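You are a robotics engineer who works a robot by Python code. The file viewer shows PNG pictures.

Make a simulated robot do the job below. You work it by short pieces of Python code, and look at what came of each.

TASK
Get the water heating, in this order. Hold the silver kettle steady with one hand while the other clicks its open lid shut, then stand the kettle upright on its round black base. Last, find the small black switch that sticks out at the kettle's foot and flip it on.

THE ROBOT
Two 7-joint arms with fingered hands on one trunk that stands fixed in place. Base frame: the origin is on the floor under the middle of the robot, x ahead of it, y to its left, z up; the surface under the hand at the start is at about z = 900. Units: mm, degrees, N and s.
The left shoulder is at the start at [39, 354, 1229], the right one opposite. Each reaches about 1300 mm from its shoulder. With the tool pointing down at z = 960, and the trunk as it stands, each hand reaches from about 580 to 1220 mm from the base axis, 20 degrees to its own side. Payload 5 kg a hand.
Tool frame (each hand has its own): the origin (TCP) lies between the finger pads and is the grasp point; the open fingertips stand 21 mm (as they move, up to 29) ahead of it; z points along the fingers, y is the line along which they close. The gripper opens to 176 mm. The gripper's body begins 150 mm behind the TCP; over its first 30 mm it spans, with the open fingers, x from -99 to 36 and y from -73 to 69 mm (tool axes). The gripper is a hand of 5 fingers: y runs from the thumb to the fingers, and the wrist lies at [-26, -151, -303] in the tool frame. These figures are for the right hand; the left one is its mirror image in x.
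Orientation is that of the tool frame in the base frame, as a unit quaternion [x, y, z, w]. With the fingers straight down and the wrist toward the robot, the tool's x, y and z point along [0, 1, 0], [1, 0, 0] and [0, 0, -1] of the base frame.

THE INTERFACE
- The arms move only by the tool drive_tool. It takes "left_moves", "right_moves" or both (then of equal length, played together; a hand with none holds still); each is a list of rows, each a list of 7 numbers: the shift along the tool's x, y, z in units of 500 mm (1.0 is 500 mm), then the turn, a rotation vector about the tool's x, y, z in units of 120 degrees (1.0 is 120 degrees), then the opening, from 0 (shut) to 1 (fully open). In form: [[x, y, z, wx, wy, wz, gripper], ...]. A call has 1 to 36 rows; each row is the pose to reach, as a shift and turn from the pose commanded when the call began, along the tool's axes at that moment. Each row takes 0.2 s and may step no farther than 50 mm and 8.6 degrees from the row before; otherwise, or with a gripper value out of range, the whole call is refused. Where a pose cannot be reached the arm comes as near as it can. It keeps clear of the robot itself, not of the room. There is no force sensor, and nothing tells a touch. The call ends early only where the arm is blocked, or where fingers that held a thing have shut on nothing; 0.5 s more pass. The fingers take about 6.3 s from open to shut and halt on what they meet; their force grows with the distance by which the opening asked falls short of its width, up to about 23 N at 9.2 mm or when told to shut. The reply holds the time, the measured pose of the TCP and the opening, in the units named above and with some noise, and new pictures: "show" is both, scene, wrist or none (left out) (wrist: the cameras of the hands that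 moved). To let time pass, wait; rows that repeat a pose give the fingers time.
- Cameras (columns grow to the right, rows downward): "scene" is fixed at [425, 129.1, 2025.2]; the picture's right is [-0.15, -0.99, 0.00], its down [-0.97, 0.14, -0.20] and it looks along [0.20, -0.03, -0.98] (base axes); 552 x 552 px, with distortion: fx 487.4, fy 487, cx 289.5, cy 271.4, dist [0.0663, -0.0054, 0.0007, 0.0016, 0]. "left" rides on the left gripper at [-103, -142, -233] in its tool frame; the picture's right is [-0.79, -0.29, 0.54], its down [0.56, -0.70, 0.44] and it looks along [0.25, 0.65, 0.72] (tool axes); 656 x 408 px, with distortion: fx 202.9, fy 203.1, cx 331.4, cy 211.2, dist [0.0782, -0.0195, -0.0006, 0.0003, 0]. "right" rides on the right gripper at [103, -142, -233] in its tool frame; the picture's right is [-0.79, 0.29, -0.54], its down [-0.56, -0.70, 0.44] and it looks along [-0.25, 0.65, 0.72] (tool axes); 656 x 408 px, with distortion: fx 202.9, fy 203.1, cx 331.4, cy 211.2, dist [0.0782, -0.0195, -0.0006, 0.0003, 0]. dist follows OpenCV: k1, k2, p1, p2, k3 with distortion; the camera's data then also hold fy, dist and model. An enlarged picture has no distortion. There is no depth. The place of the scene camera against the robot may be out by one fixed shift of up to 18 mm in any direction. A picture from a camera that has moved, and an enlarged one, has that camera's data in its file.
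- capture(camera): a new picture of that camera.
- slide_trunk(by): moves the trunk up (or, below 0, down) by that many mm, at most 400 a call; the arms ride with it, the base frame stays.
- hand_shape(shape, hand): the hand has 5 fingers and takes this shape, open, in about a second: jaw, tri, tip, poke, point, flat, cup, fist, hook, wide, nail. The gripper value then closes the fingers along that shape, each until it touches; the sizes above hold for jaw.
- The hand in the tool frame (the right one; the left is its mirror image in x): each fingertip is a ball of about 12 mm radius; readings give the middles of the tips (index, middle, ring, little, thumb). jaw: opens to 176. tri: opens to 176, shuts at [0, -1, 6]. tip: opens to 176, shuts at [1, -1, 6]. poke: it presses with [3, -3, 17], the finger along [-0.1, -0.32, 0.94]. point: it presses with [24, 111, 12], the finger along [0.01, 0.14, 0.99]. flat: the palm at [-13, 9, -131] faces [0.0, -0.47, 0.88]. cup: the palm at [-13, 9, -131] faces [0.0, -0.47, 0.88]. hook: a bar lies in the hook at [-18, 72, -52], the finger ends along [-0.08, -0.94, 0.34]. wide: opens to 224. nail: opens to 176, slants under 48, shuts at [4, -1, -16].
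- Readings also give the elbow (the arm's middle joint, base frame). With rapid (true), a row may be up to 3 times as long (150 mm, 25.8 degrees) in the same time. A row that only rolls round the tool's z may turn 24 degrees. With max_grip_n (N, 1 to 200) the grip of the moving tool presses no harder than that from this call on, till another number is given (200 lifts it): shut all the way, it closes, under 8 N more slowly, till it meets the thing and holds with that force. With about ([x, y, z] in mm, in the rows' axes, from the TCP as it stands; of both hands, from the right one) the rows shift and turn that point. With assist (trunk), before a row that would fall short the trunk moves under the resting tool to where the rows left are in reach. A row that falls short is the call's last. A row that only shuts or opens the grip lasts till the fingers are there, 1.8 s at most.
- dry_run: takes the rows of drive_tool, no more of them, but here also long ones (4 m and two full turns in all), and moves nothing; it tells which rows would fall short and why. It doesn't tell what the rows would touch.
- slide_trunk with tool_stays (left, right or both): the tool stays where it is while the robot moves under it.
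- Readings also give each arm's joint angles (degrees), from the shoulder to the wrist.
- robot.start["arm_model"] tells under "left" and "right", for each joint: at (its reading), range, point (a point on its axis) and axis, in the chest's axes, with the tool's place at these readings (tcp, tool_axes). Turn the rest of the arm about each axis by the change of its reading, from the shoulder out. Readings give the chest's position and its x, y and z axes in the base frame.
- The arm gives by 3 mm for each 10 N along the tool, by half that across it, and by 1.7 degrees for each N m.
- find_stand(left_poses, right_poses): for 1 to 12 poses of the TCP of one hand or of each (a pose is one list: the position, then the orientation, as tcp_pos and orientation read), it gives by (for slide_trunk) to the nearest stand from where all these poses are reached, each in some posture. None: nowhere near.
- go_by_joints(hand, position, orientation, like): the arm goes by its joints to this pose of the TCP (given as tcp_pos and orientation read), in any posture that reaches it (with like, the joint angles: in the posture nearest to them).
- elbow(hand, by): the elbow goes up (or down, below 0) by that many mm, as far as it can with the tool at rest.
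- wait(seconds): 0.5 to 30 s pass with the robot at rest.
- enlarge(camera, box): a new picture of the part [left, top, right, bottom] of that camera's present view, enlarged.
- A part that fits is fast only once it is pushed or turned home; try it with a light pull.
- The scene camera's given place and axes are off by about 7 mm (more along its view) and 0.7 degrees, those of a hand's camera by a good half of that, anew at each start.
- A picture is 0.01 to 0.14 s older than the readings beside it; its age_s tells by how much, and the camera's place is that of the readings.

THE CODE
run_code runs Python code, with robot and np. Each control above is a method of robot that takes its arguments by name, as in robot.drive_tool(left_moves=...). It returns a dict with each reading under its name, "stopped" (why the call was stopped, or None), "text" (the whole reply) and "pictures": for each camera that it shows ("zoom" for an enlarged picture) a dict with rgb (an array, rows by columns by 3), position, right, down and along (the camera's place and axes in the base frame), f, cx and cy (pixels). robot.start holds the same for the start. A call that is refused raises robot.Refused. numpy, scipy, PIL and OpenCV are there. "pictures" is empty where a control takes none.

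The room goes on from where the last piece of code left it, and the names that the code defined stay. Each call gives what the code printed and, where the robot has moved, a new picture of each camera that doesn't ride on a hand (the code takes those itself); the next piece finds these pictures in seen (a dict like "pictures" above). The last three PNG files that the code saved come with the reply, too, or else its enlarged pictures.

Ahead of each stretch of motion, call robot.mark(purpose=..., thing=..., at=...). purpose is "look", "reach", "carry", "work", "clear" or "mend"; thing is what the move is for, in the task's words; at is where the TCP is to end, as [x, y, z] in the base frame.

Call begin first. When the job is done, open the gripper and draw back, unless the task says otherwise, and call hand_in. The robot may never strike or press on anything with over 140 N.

Request:
begin()

```text
The code runs in /workdir/runs/start0.
clock: 0.0
left_tcp_pos: [669.0, 372.4, 1370.2]
left_orientation: [0.706, 0.708, 0.0, -0.001]
left_opening: 175.5
left_shape: jaw
left_fingertips: [[-10.6, 99.7, 6.6], [19.1, 99.7, 6.4], [48.2, 101.2, -0.2], [74.4, 98.3, -32.6], [0.2, -100.7, 3.3]]
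left_joint angles: [109.5, 46.6, -49.6, 105.3, 80.0, -116.2, 50.8]
left_elbow: [384.2, 698.5, 1348.3]
right_tcp_pos: [618.1, -242.6, 1299.3]
right_orientation: [0.708, 0.706, -0.001, 0.001]
right_opening: 175.6
right_shape: jaw
right_fingertips: [[10.5, 100.1, 6.0], [-19.5, 99.9, 6.8], [-48.7, 100.7, 0.2], [-75.5, 98.2, -32.5], [0.5, -101.2, 3.7]]
right_joint angles: [108.1, 39.3, -53.7, 117.5, 81.8, -116.2, 70.4]
right_elbow: [427.5, -647.9, 1344.5]
trunk travel left (down, up): [-388.0, 413.0]
chest position: [37.9, 0.2, 1229.2]
chest axes: [[0.9959, -0.0001, -0.091], [0.0001, 1.0, -0.0001], [0.091, 0.0001, 0.9959]]
at 0 s; pictures: scene
```

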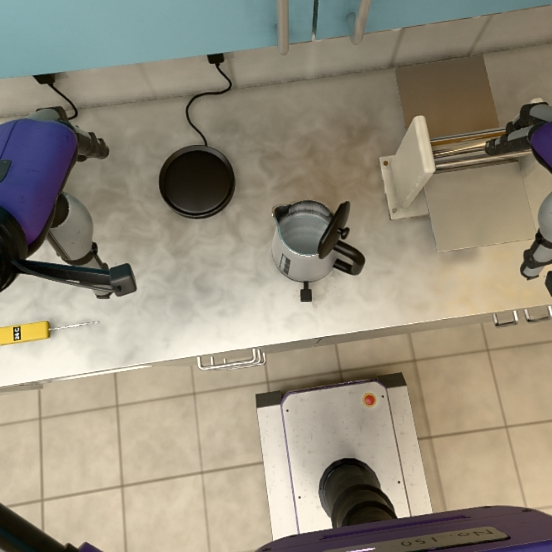

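```python
from PIL import Image
print(robot.start.keys())
print(robot.start['arm_model'])
def save(p,name,scale=1):
    im=Image.fromarray(np.asarray(p['rgb']).astype(np.uint8))
    if scale!=1: im=im.resize((int(im.width*scale),int(im.height*scale)),Image.LANCZOS)
    im.save(name)
z=robot.enlarge(camera='scene',box=[255,185,375,305])
Z0=z['pictures']['zoom']; print({k:v for k,v in Z0.items() if k!='rgb'}, Z0['rgb'].shape)
save(Z0,'z0.png')
L0=robot.capture(camera='left')['pictures']['left']; R0=robot.capture(camera='right')['pictures']['right']
print({k:v for k,v in L0.items() if k!='rgb'});print({k:v for k,v in R0.items() if k!='rgb'})
save(L0,'l0.png',2); save(R0,'r0.png',2)
S0=robot.start['pictures']['scene'];print({k:v for k,v in S0.items() if k!='rgb'})
```

```text
dict_keys(['stopped', 'text', 'clock', 'left_tcp_pos', 'left_orientation', 'left_opening', 'left_shape', 'left_fingertips', 'left_joint angles', 'left_elbow', 'right_tcp_pos', 'right_orientation', 'right_opening', 'right_shape', 'right_fingertips', 'right_joint angles', 'right_elbow', 'trunk travel left (down, up)', 'chest position', 'chest axes', 'pictures', 'arm_model'])
{'left': {'at': [109.47, 46.63, -49.63, 105.27, 79.98, -116.19, 50.78], 'range': [[-66.0, 170.0], [-23.0, 147.0], [-147.0, 147.0], [2.0, 144.0], [-164.0, 164.0], [-115.0, 115.0], [-172.0, 172.0]], 'point': [[2.3, 268.3, -0.7], [2.3, 354.1, -0.7], [98.7, 462.9, 35.0], [334.6, 697.7, 147.7], [377.2, 615.7, 268.3], [413.2, 397.5, 490.4], [450.7, 397.7, 450.1]], 'axis': [[0.0, -1.0, -0.0001], [-0.3469, -0.0001, 0.9379], [-0.6441, -0.7269, -0.2383], [0.7058, -0.4448, -0.5513], [-0.1147, 0.6963, -0.7085], [-0.5655, -0.6322, -0.5297], [-0.6822, -0.0023, 0.7311]], 'slides': [False, False, False, False, False, False, False], 'tcp': [594.9, 372.1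, 205.1], 'tool_axes': [[-0.0014, 1.0, 0.0018], [0.9945, 0.0012, 0.1048], [0.1048, 0.002, -0.9945]]}, 'right': {'at': [108.09, 39.31, -53.73, 117.53, 81.8, -116.19, 70.36], 'range': [[-66.0, 170.0], [-23.0, 147.0], [-147.0, 147.0], [2.0, 144.0], [-164.0, 164.0], [-115.0, 115.0], [-172.0, 172.0]], 'point': [[2.3, -268.4, -0.7], [2.3, -354.2, -0.7], [111.9, -449.1, 36.9], [378.4, -647.5, 151.2], [395.4, -532.8, 249.4], [370.3, -267.7, 414.6], [407.9, -267.8, 374.4]], 'axis': [[0.0, -1.0, -0.0001], [0.3243, 0.0001, -0.946], [0.732, -0.6335, 0.2509], [-0.6159, -0.4577, 0.6412], [-0.08, 0.846, 0.5271], [0.6879, -0.3359, 0.6434], [0.6826, -0.0018, -0.7308]], 'slides': [False, False, False, False, False, False, False], 'tcp': [552.1, -242.1, 129.5], 'tool_axes': [[0.001, 1.0, -0.0015], [0.9944, -0.0009, 0.1053], [0.1053, -0.0016, -0.9944]]}}
{'position': array([ 425. ,  129.1, 2025.2]), 'right': array([-0.146 , -0.9893,  0.    ]), 'down': array([-0.9697,  0.1431, -0.198 ]), 'along': array([ 0.1959, -0.0289, -0.9802]), 'f': 2242.8, 'cx': 159.2, 'cy': 397.2, 'age_s': 0.06} (552, 552, 3)
{'position': array([ 526.5,  267.8, 1601.8]), 'right': array([-0.287 , -0.7905, -0.5411]), 'down': array([-0.7031,  0.5574, -0.4414]), 'along': array([ 0.6506,  0.2538, -0.7158]), 'f': 202.9, 'cx': 331.4, 'cy': 211.2, 'fy': 203.1, 'dist': array([ 0.0782, -0.0195, -0.0006,  0.0003,  0.    ]), 'model': 'radial', 'age_s': 0.018}
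{'position': array([ 474.9, -136.6, 1532.4]), 'right': array([ 0.2863, -0.7913,  0.5403]), 'down': array([-0.7025, -0.5568, -0.4433]), 'along': array([ 0.6517, -0.2526, -0.7152]), 'f': 202.9, 'cx': 331.4, 'cy': 211.2, 'fy': 203.1, 'dist': array([ 0.0782, -0.0195, -0.0006,  0.0003,  0.    ]), 'model': 'radial', 'age_s': 0.016}
{'position': array([ 425. ,  129.1, 2025.2]), 'right': array([-0.146 , -0.9893,  0.    ]), 'down': array([-0.9697,  0.1431, -0.198 ]), 'along': array([ 0.1959, -0.0289, -0.9802]), 'f': 487.4, 'cx': 289.5, 'cy': 271.4, 'fy': 487.0, 'dist': array([ 0.0663, -0.0054,  0.0007,  0.0016,  0.    ]), 'model': 'radial', 'age_s': 0.06}
at 0 s; pictures: z0.png, l0.png, r0.png
```

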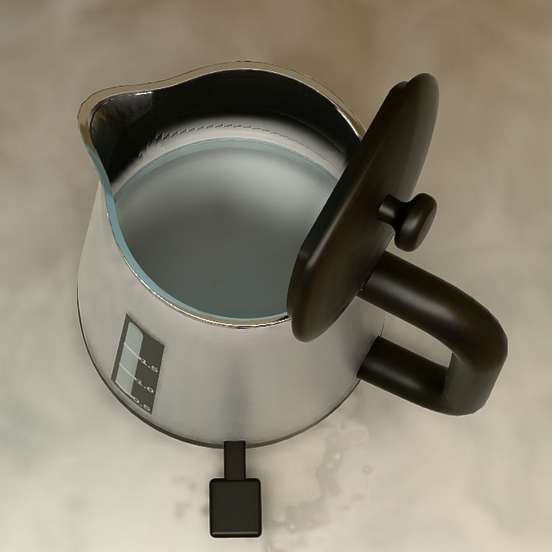

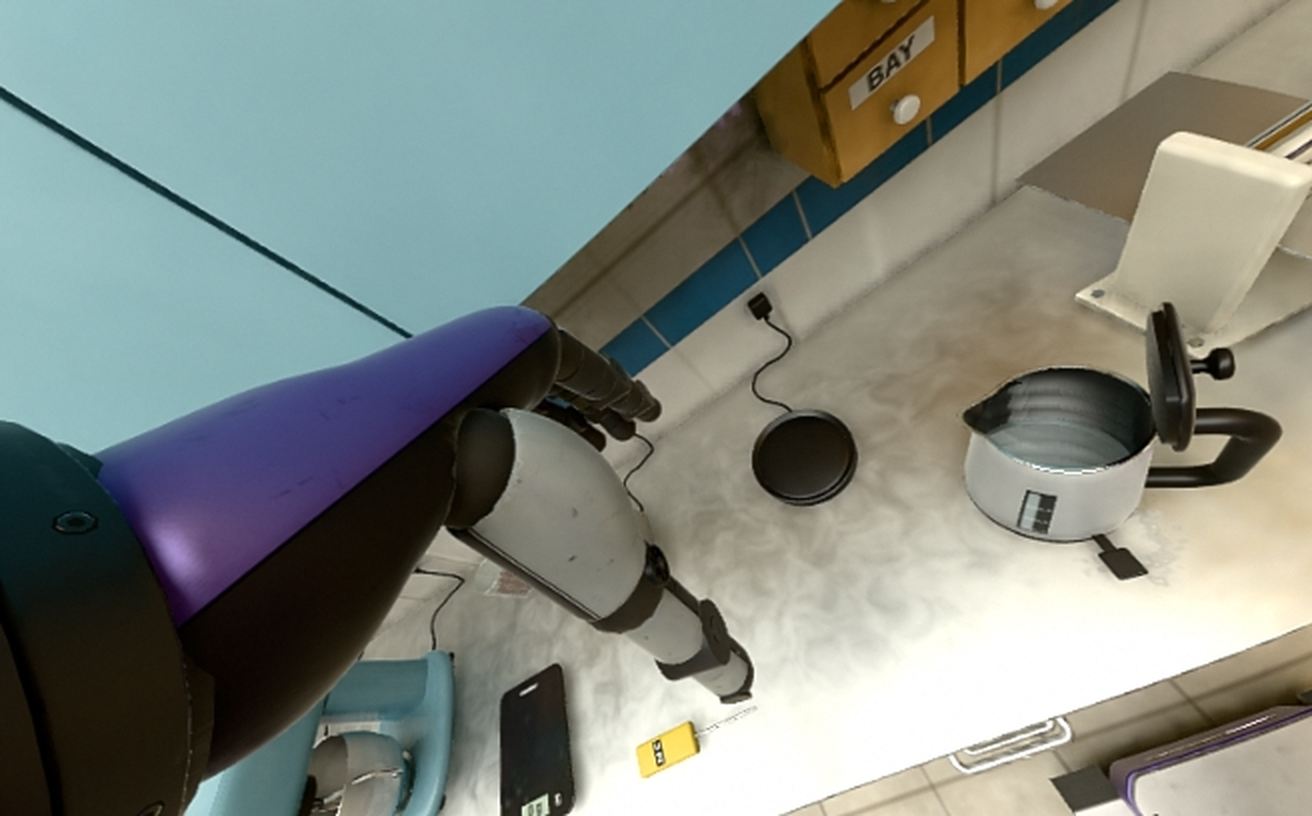

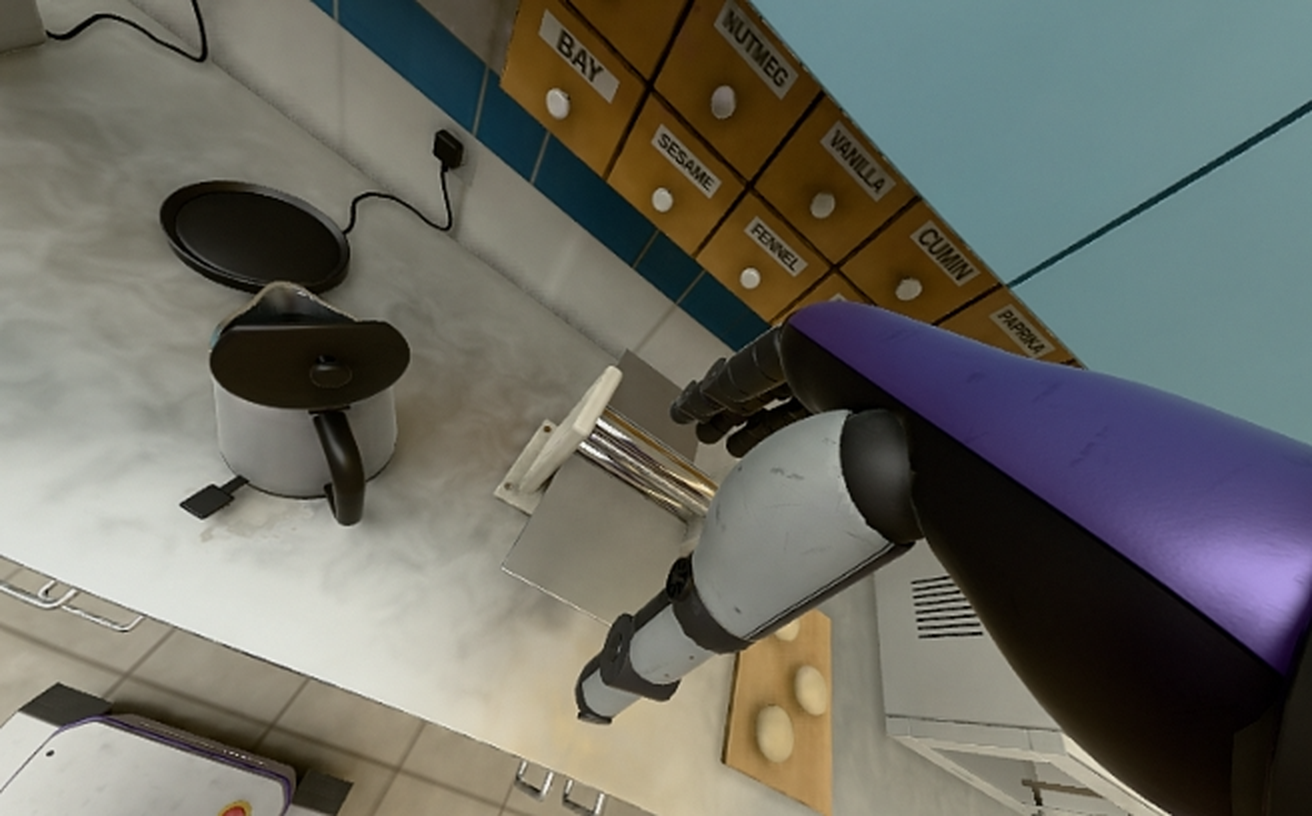

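```python
def zoom(cam,box,name=None,scale=1):
    p=robot.enlarge(camera=cam,box=box)['pictures']['zoom']
    if name: save(p,name,scale)
    return p
ZL=zoom('left',[470,140,650,300],'zl.png',2); ZR=zoom('right',[75,130,225,275],'zr.png',2)
save(Z0,'z0.png',2)
for p in (ZL,ZR): print({k:v for k,v in p.items() if k!='rgb'},p['rgb'].shape)
```

```text
{'position': array([ 526.5,  267.8, 1601.8]), 'right': array([-0.287 , -0.7905, -0.5411]), 'down': array([-0.7031,  0.5574, -0.4414]), 'along': array([ 0.6506,  0.2538, -0.7158]), 'f': 542.8, 'cx': -222.9, 'cy': 183.2, 'age_s': 0.018} (412, 656, 3)
{'position': array([ 474.9, -136.6, 1532.4]), 'right': array([ 0.2863, -0.7913,  0.5403]), 'down': array([-0.7025, -0.5568, -0.4433]), 'along': array([ 0.6517, -0.2526, -0.7152]), 'f': 592.1, 'cx': 828.4, 'cy': 229.9, 'age_s': 0.016} (412, 656, 3)
at 0 s; pictures: zl.png, zr.png, z0.png
```

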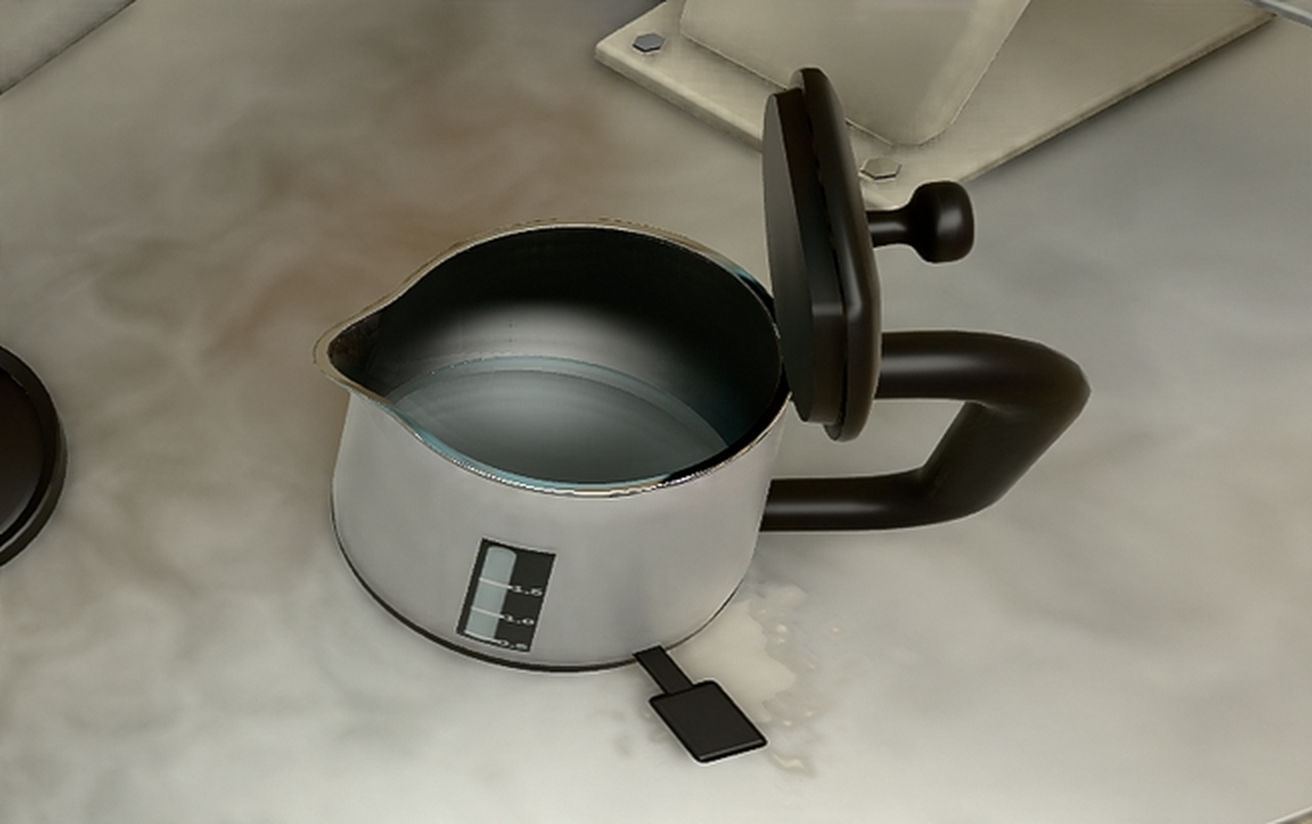

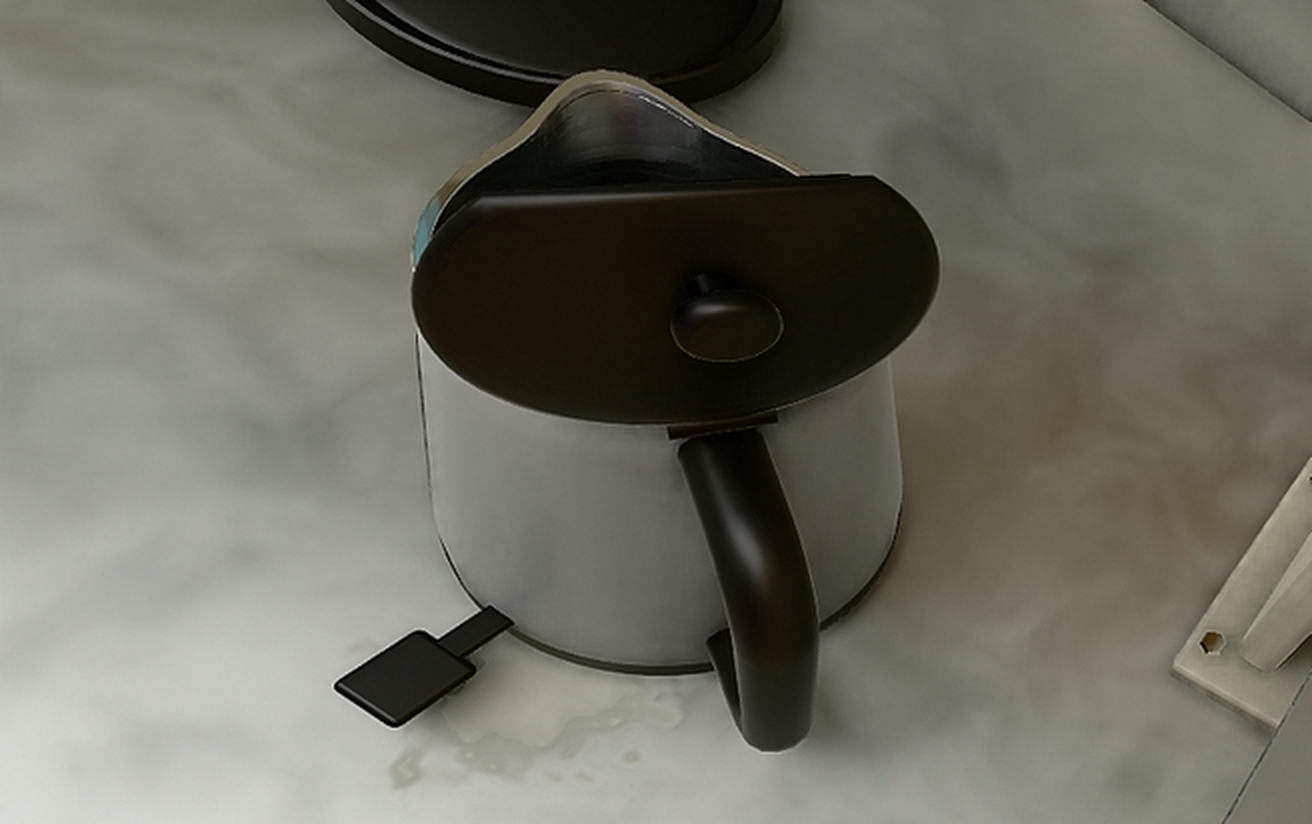

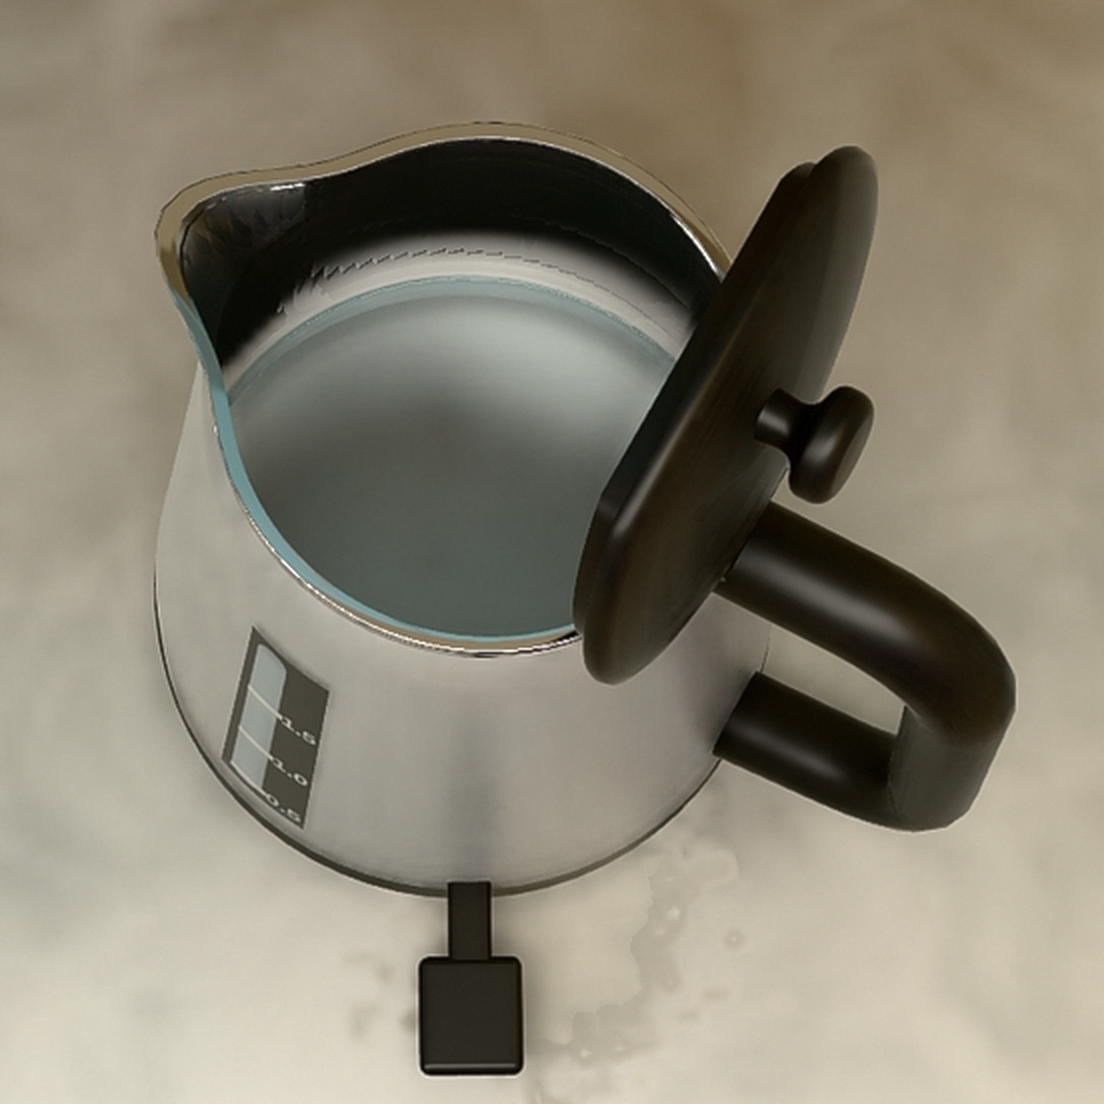

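```python
import cv2
from scipy.spatial.transform import Rotation as Rot
from scipy.optimize import least_squares
np.set_printoptions(precision=2,suppress=True,linewidth=160)
def ray(p,u,v,s=1):
    u=(u+0.5)/s-0.5; v=(v+0.5)/s-0.5
    if 'dist' in p:
        K=np.array([[p['f'],0,p['cx']],[0,p.get('fy',p['f']),p['cy']],[0,0,1.]])
        x,y=cv2.undistortPoints(np.array([[[u,v]]],float),K,np.array(p['dist']))[0,0]
    else: x,y=(u-p['cx'])/p['f'],(v-p['cy'])/p['f']
    d=x*np.array(p['right'])+y*np.array(p['down'])+np.array(p['along'])
    return np.array(p['position'],float),d/np.linalg.norm(d)
def proj(p,P,s=1):
    P=np.atleast_2d(P)-np.array(p['position'])
    c=np.stack([P@p['right'],P@p['down'],P@p['along']],1)
    if 'dist' in p:
        K=np.array([[p['f'],0,p['cx']],[0,p.get('fy',p['f']),p['cy']],[0,0,1.]])
        uv=cv2.projectPoints(c,np.zeros(3),np.zeros(3),K,np.array(p['dist']))[0][:,0]
    else: uv=c[:,:2]/c[:,2:]*p['f']+[p['cx'],p['cy']]
    return (uv+0.5)*s-0.5
def tri(rs):
    A=np.zeros((3,3));b=np.zeros(3)
    for o,d in rs:
        M=np.eye(3)-np.outer(d,d);A+=M;b+=M@o
    X=np.linalg.solve(A,b)
    return X,[round(float(np.linalg.norm(np.cross(X-o,d))),1) for o,d in rs]
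def onz(p,u,v,z,s=1):
    o,d=ray(p,u,v,s);return o+d*(z-o[2])/d[2]
F={'sw_ol':[(421,1072),(700,762),(333,685)],'sw_or':[(523,1070),(767,741),(395,726)],'sw_il':[(420,958),(649,698),(419,629)],'sw_ir':[(521,957),(714,680),(477,668)],
'st_l':[(448,883),(634,654),(490,605)],'st_r':[(491,882),(662,646),(514,623)],'knob':[(850,449),(968,221),(729,335)],'spout':[(163,212),(314,355),(600,70)]}
for k,v in F.items():
    rs=[ray(p,*uv,2) for p,uv in zip((Z0,ZL,ZR),v)]
    print(k,tri(rs),tri(rs[1:]))
BS=zoom('scene',[147,132,247,232],'bs.png',2);BL=zoom('left',[362,193,444,263],'bl.png',2);BR=zoom('right',[70,78,190,158],'br.png',2)
```

```text
sw_ol (array([567.14,  88.09, 927.27]), [7.6, 4.4, 7.2]) (array([565.27,  91.56, 923.36]), [4.3, 4.3])
sw_or (array([564.15,  63.54, 927.04]), [7.8, 4.7, 7.5]) (array([562.33,  67.11, 923.22]), [4.7, 4.7])
sw_il (array([595.25,  84.03, 927.64]), [7.6, 4.2, 7.2]) (array([593.47,  87.42, 924.19]), [4.3, 4.3])
sw_ir (array([591.83,  59.85, 927.3 ]), [8.1, 4.3, 7.0]) (array([590.01,  63.48, 923.77]), [3.9, 3.9])
st_l (array([613.16,  74.53, 926.52]), [7.7, 4.0, 6.8]) (array([611.47,  78.03, 923.28]), [3.8, 3.8])
st_r (array([611.6 ,  63.9 , 926.04]), [8.0, 3.9, 7.0]) (array([609.72,  67.36, 922.85]), [3.8, 3.8])
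knob (array([ 642.8 ,   -1.61, 1177.08]), [8.5, 3.5, 6.0]) (array([ 640.72,    2.58, 1176.05]), [2.0, 2.0])
spout (array([ 737.85,  123.15, 1099.16]), [7.9, 3.7, 5.2]) (array([ 736.38,  127.08, 1097.66]), [1.7, 1.7])
at 0 s; pictures: bs.png, bl.png, br.png
```

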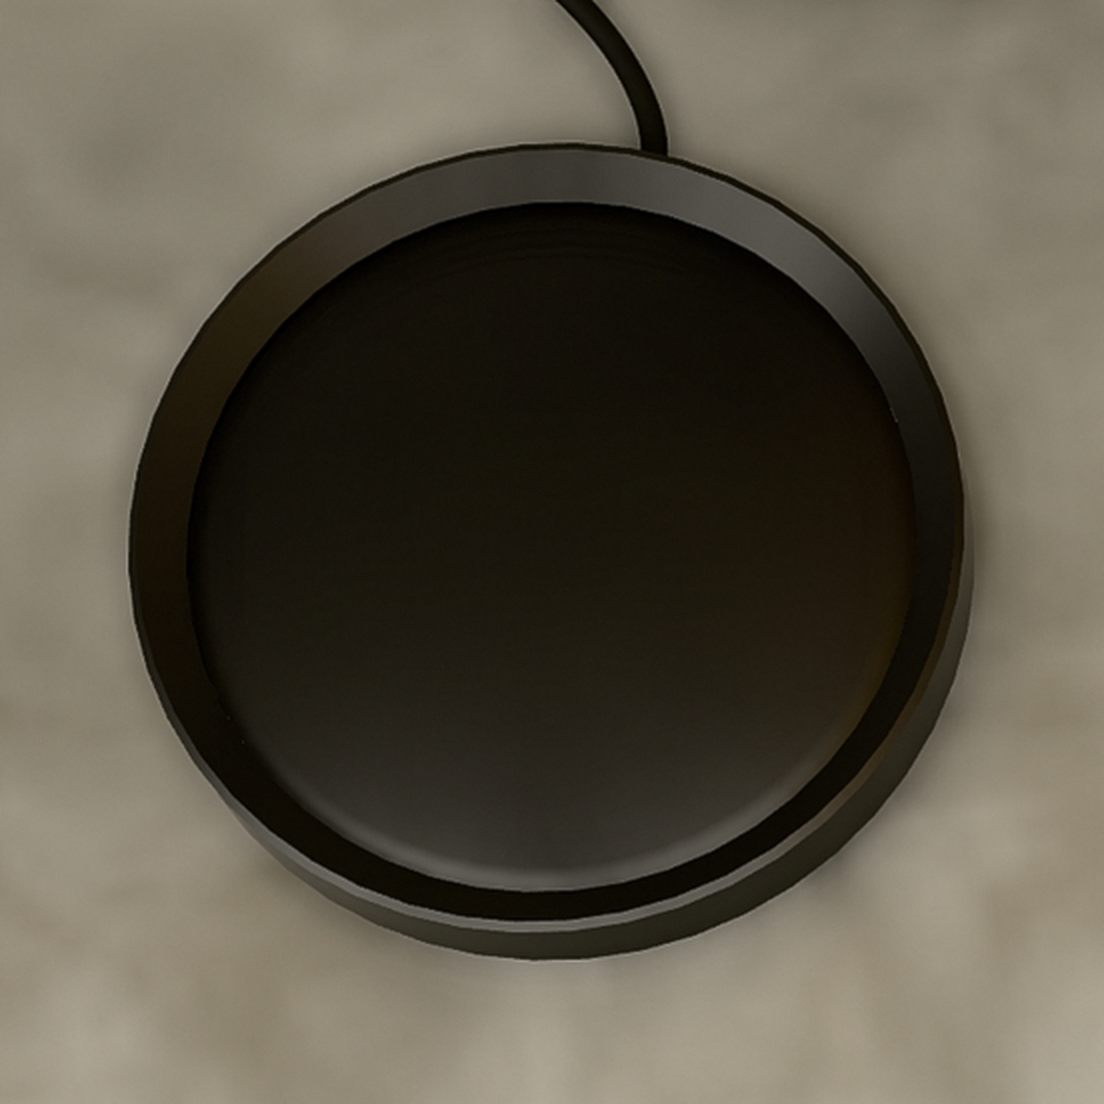

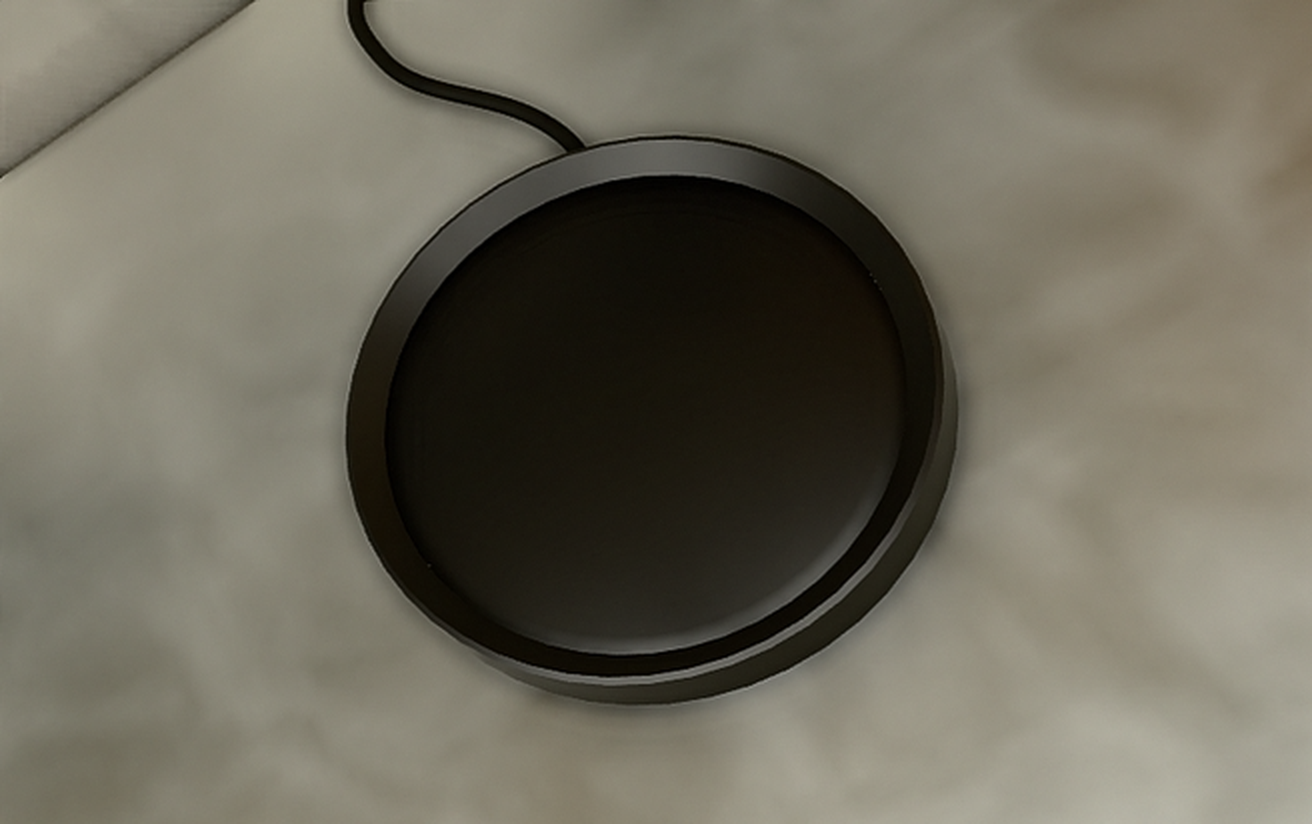

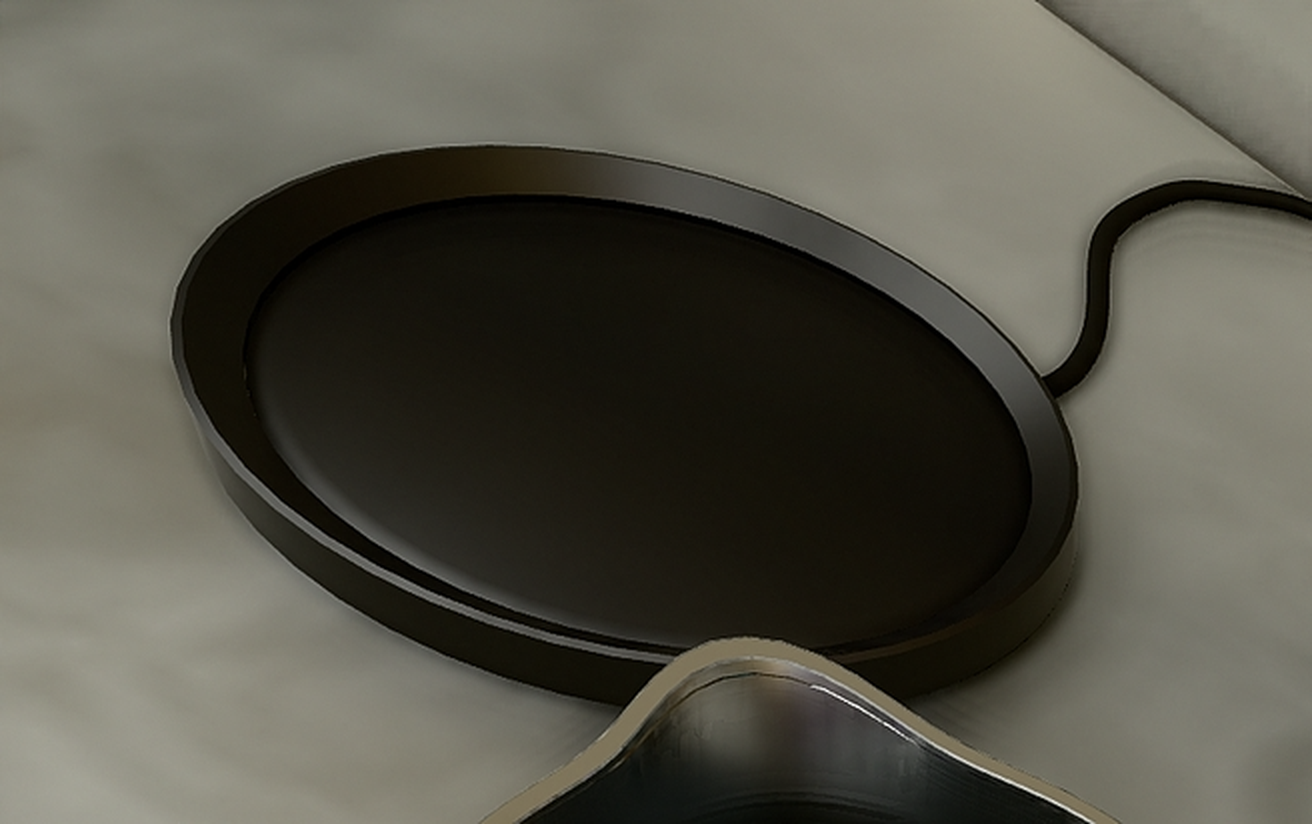

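```python
PS=zoom('scene',[365,45,552,265],'ps.png',2);PL=zoom('left',[495,25,656,185],'pl.png',2);PR=zoom('right',[220,165,380,315],'pr.png',2)
```

```text
at 0 s; pictures: ps.png, pl.png, pr.png
```

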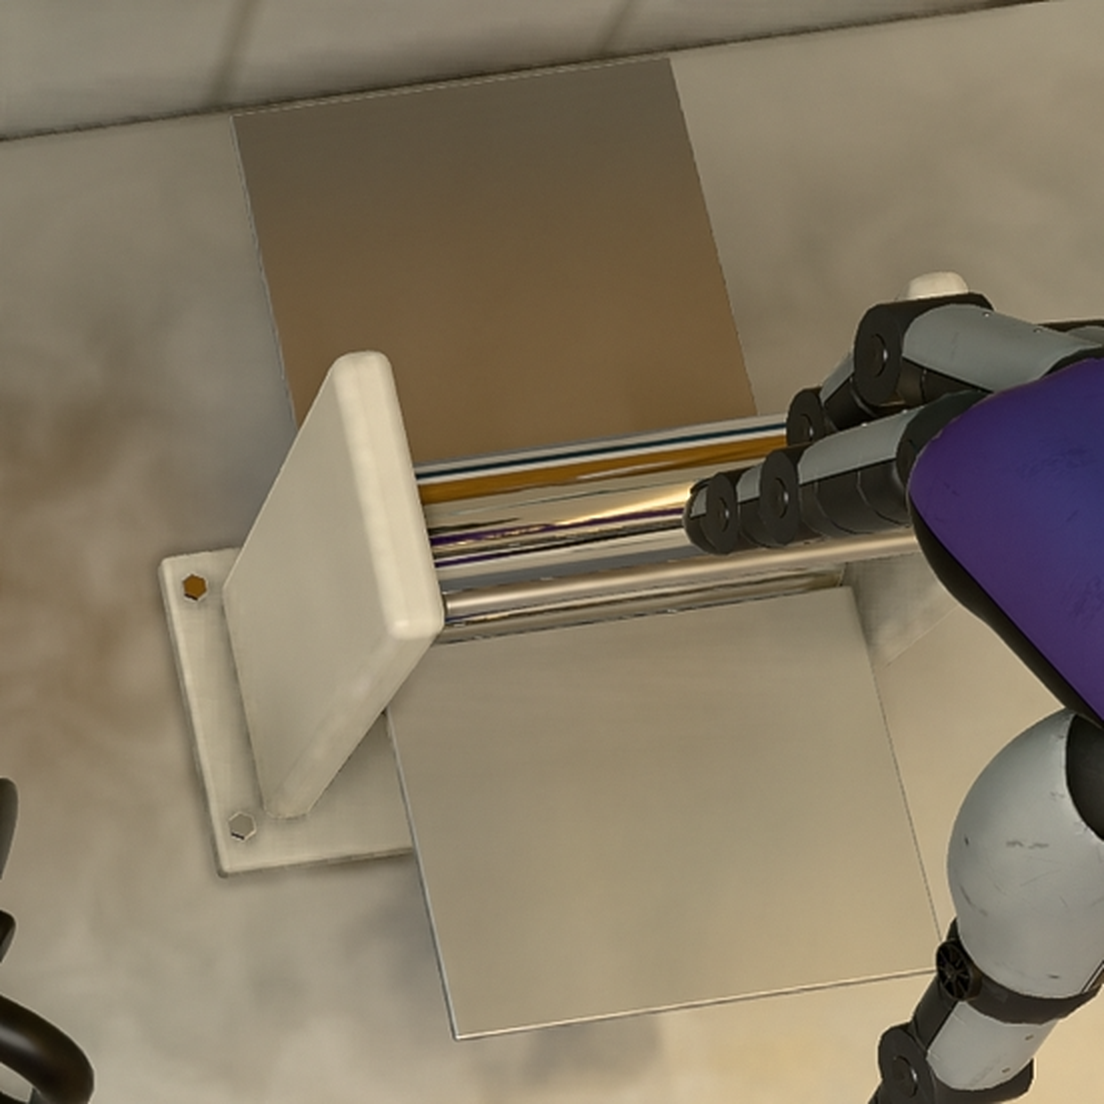

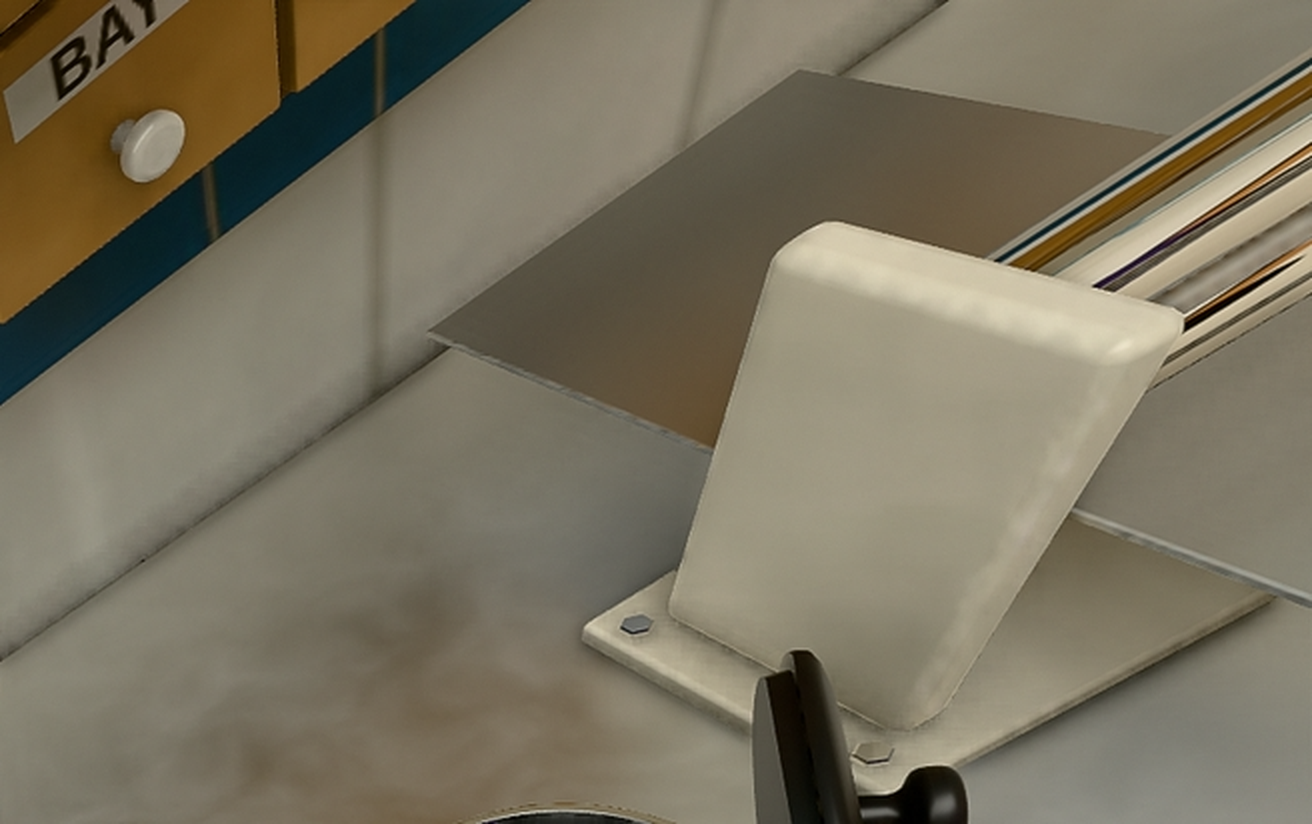

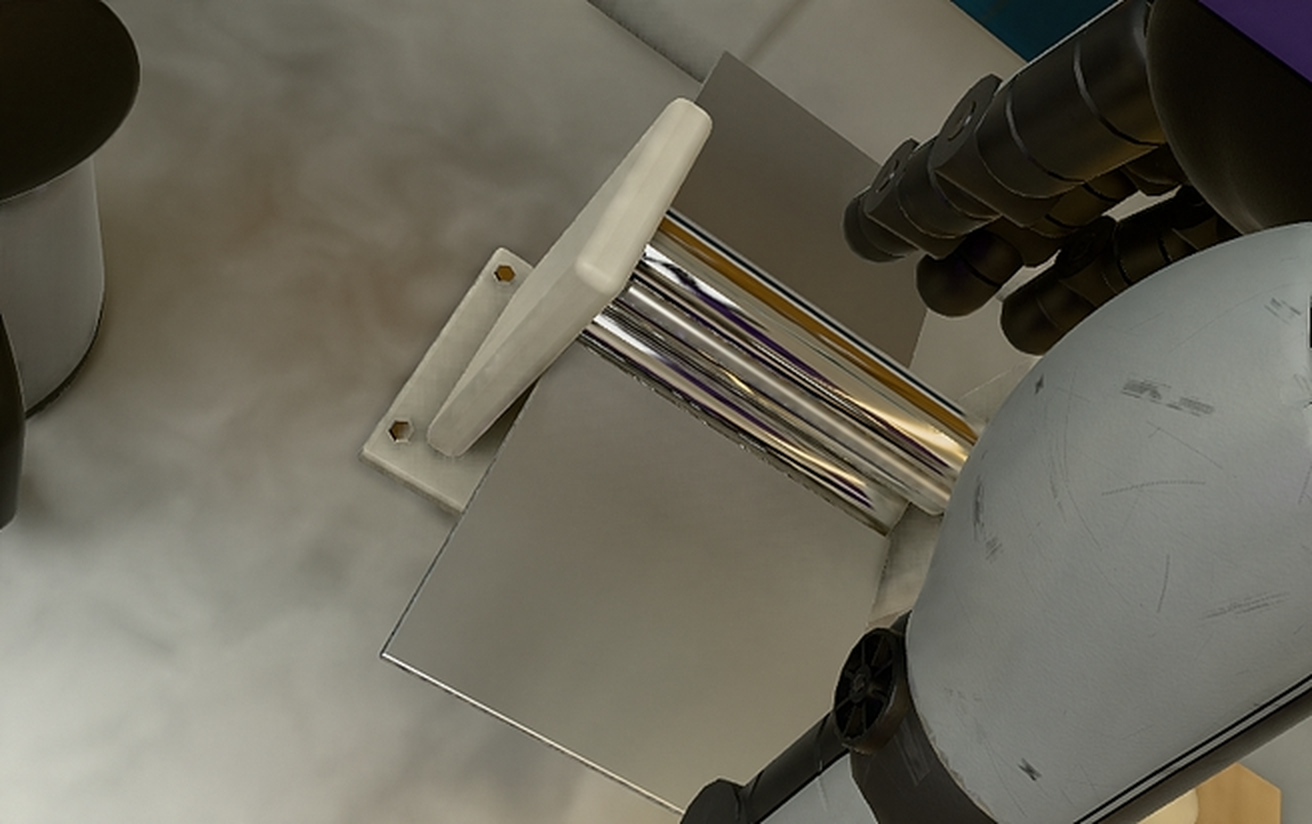

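```python
QS=zoom('scene',[160,40,270,150],'qs.png',2);QL=zoom('left',[340,135,440,210],'ql.png',2);QR=zoom('right',[160,55,260,125],'qr.png',2)
```

```text
at 0 s; pictures: qs.png, ql.png, qr.png
```

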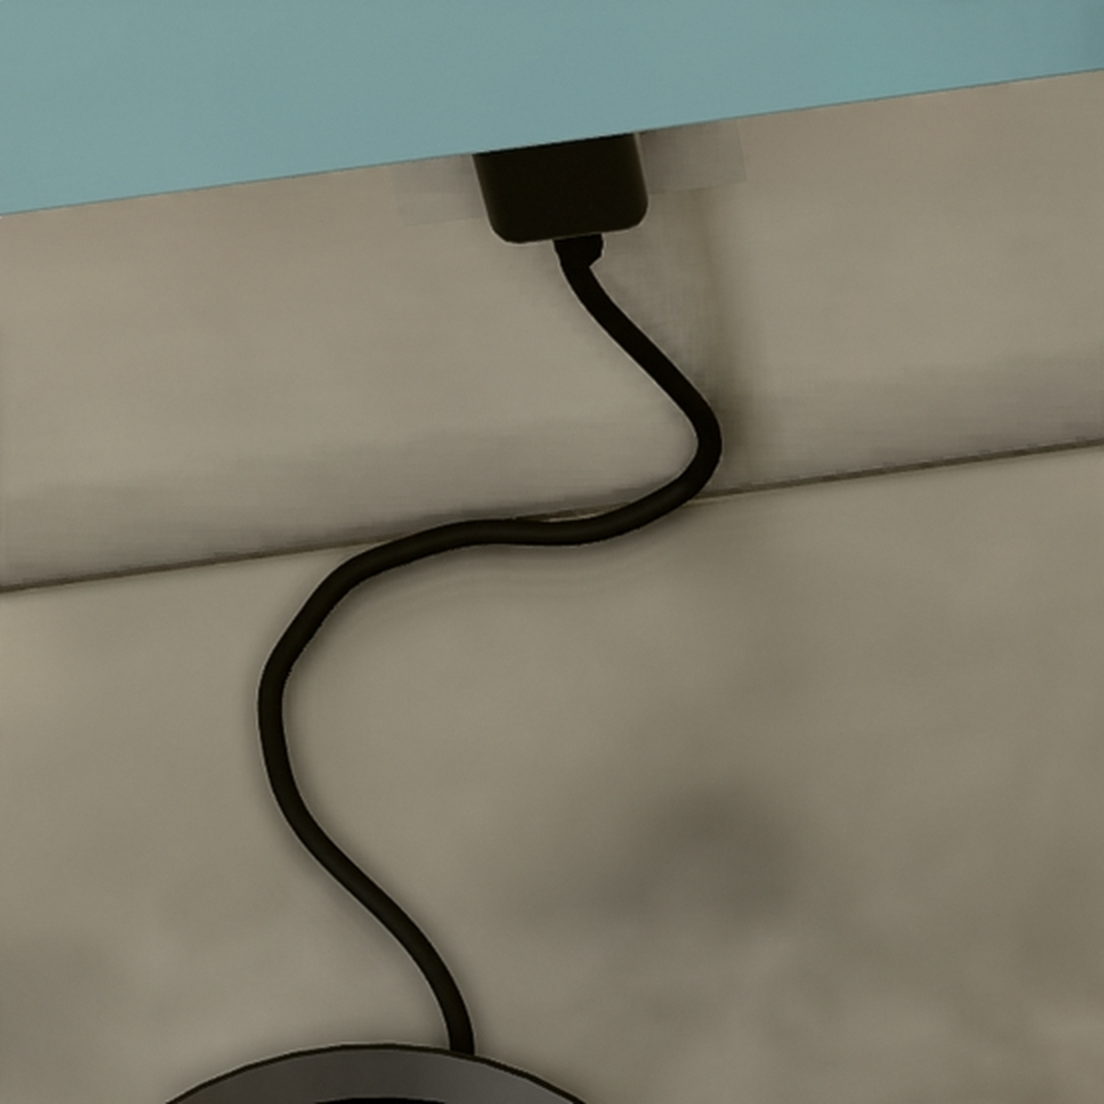

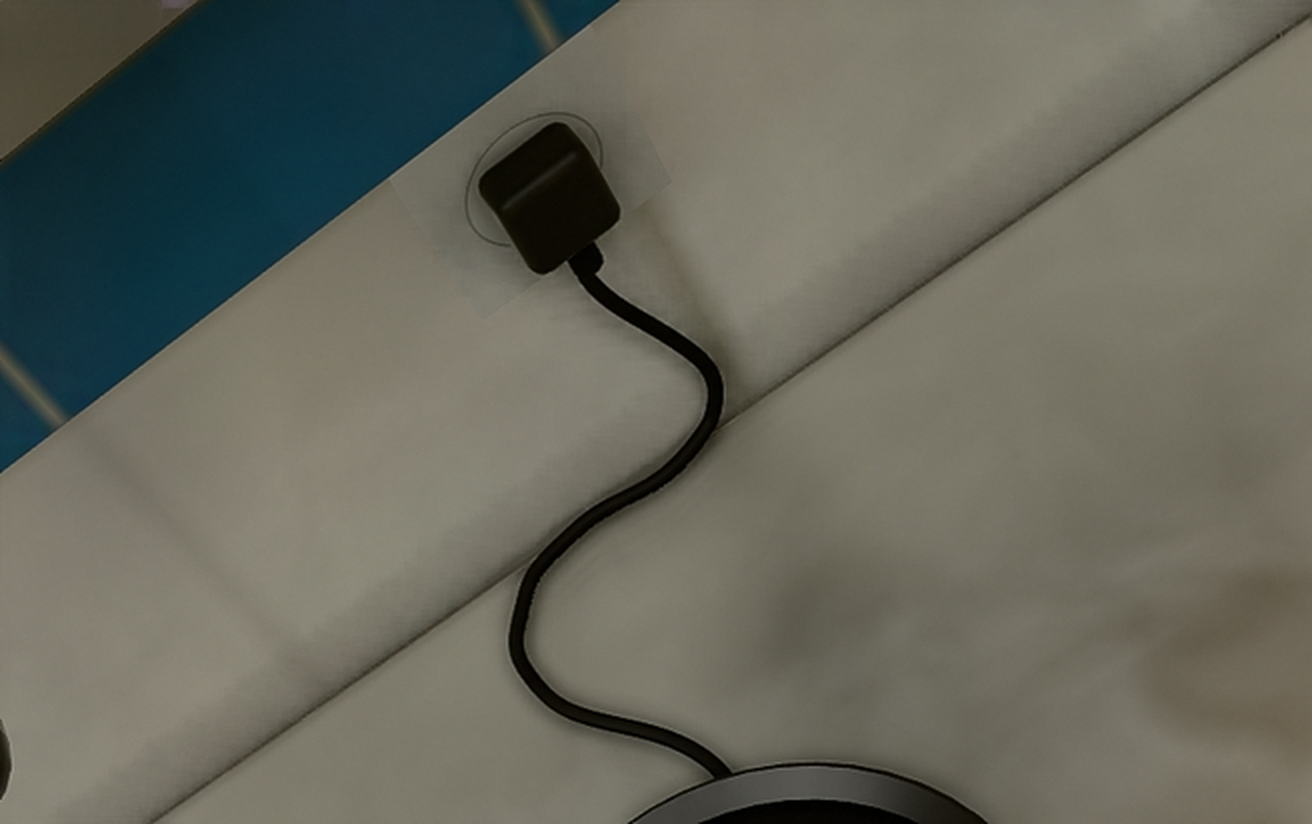

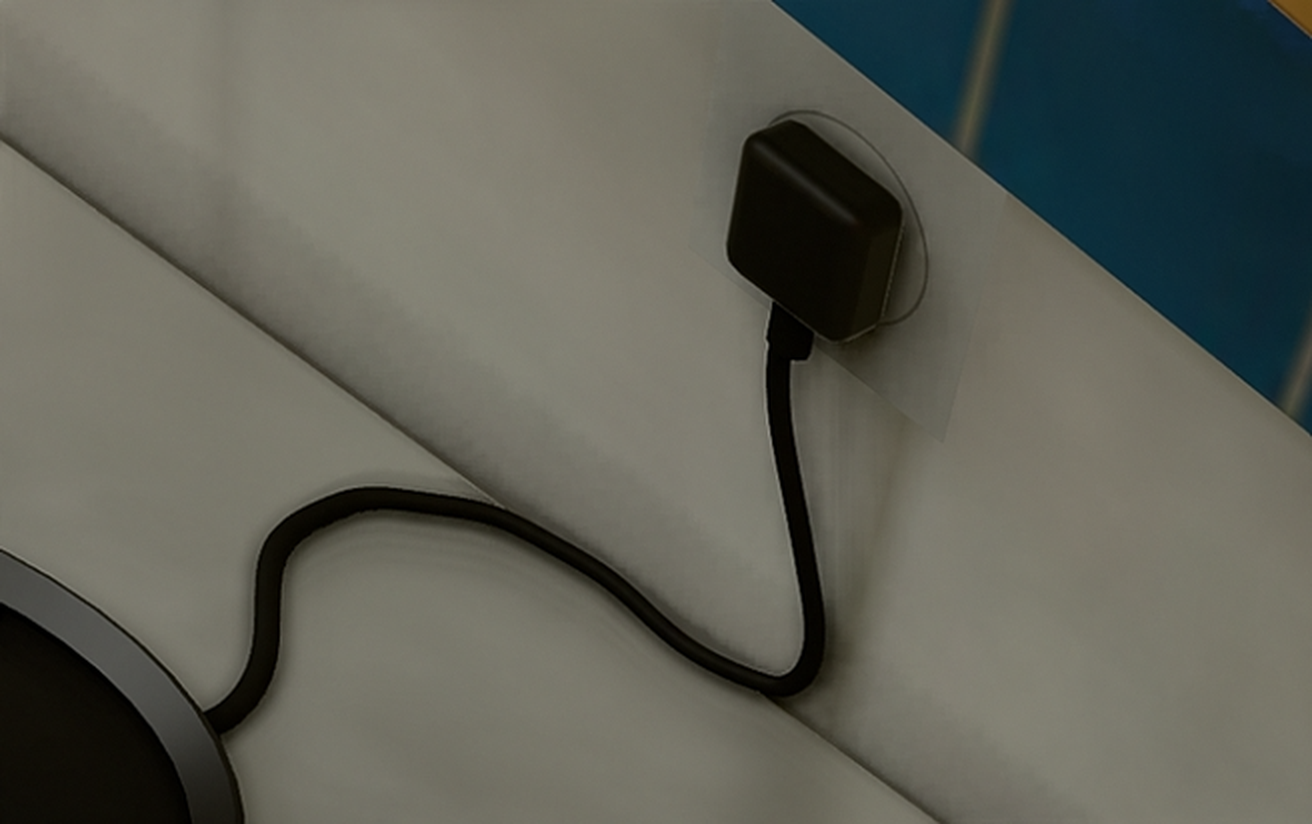

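```python
from PIL import ImageDraw
st=robot.start
def pose(r,h): return np.array(r[h+'_tcp_pos'],float),Rot.from_quat(r[h+'_orientation']).as_matrix()
def tips(r,h):
    p,R=pose(r,h); return p+np.array(r[h+'_fingertips'])@R.T
def overlay(p,name,balls=(),lines=(),s=2,rad=12,gamma=1):
    a=np.asarray(p['rgb']).astype(float)
    a=(255*(a/255)**gamma).astype(np.uint8)
    im=Image.fromarray(a); im=im.resize((im.width*s,im.height*s),Image.LANCZOS); d=ImageDraw.Draw(im)
    for B in balls:
        v=B-p['position']; v=v/np.linalg.norm(v)
        if v@p['along']<0.2: continue
        e1=np.cross(v,[0.3,0.2,1]);e1/=np.linalg.norm(e1);e2=np.cross(v,e1)
        t=np.linspace(0,2*np.pi,30)[:,None]
        uv=proj(p,B+rad*(np.cos(t)*e1+np.sin(t)*e2),s); d.line([tuple(x) for x in uv],fill=(255,0,0))
    for Ln in lines:
        uv=proj(p,np.array(Ln),s); d.line([tuple(x) for x in uv],fill=(0,255,0))
    if name: im.save(name)
    return im
TS=zoom('scene',[0,120,230,350]); overlay(TS,'ts.png',tips(st,'left'))
TL=zoom('left',[270,170,420,400]); overlay(TL,'tl.png',tips(st,'left'))
TR=zoom('right',[260,170,410,380]); overlay(TR,'tr.png',tips(st,'right'))
```

```text
at 0 s; pictures: ts.png, tl.png, tr.png
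```

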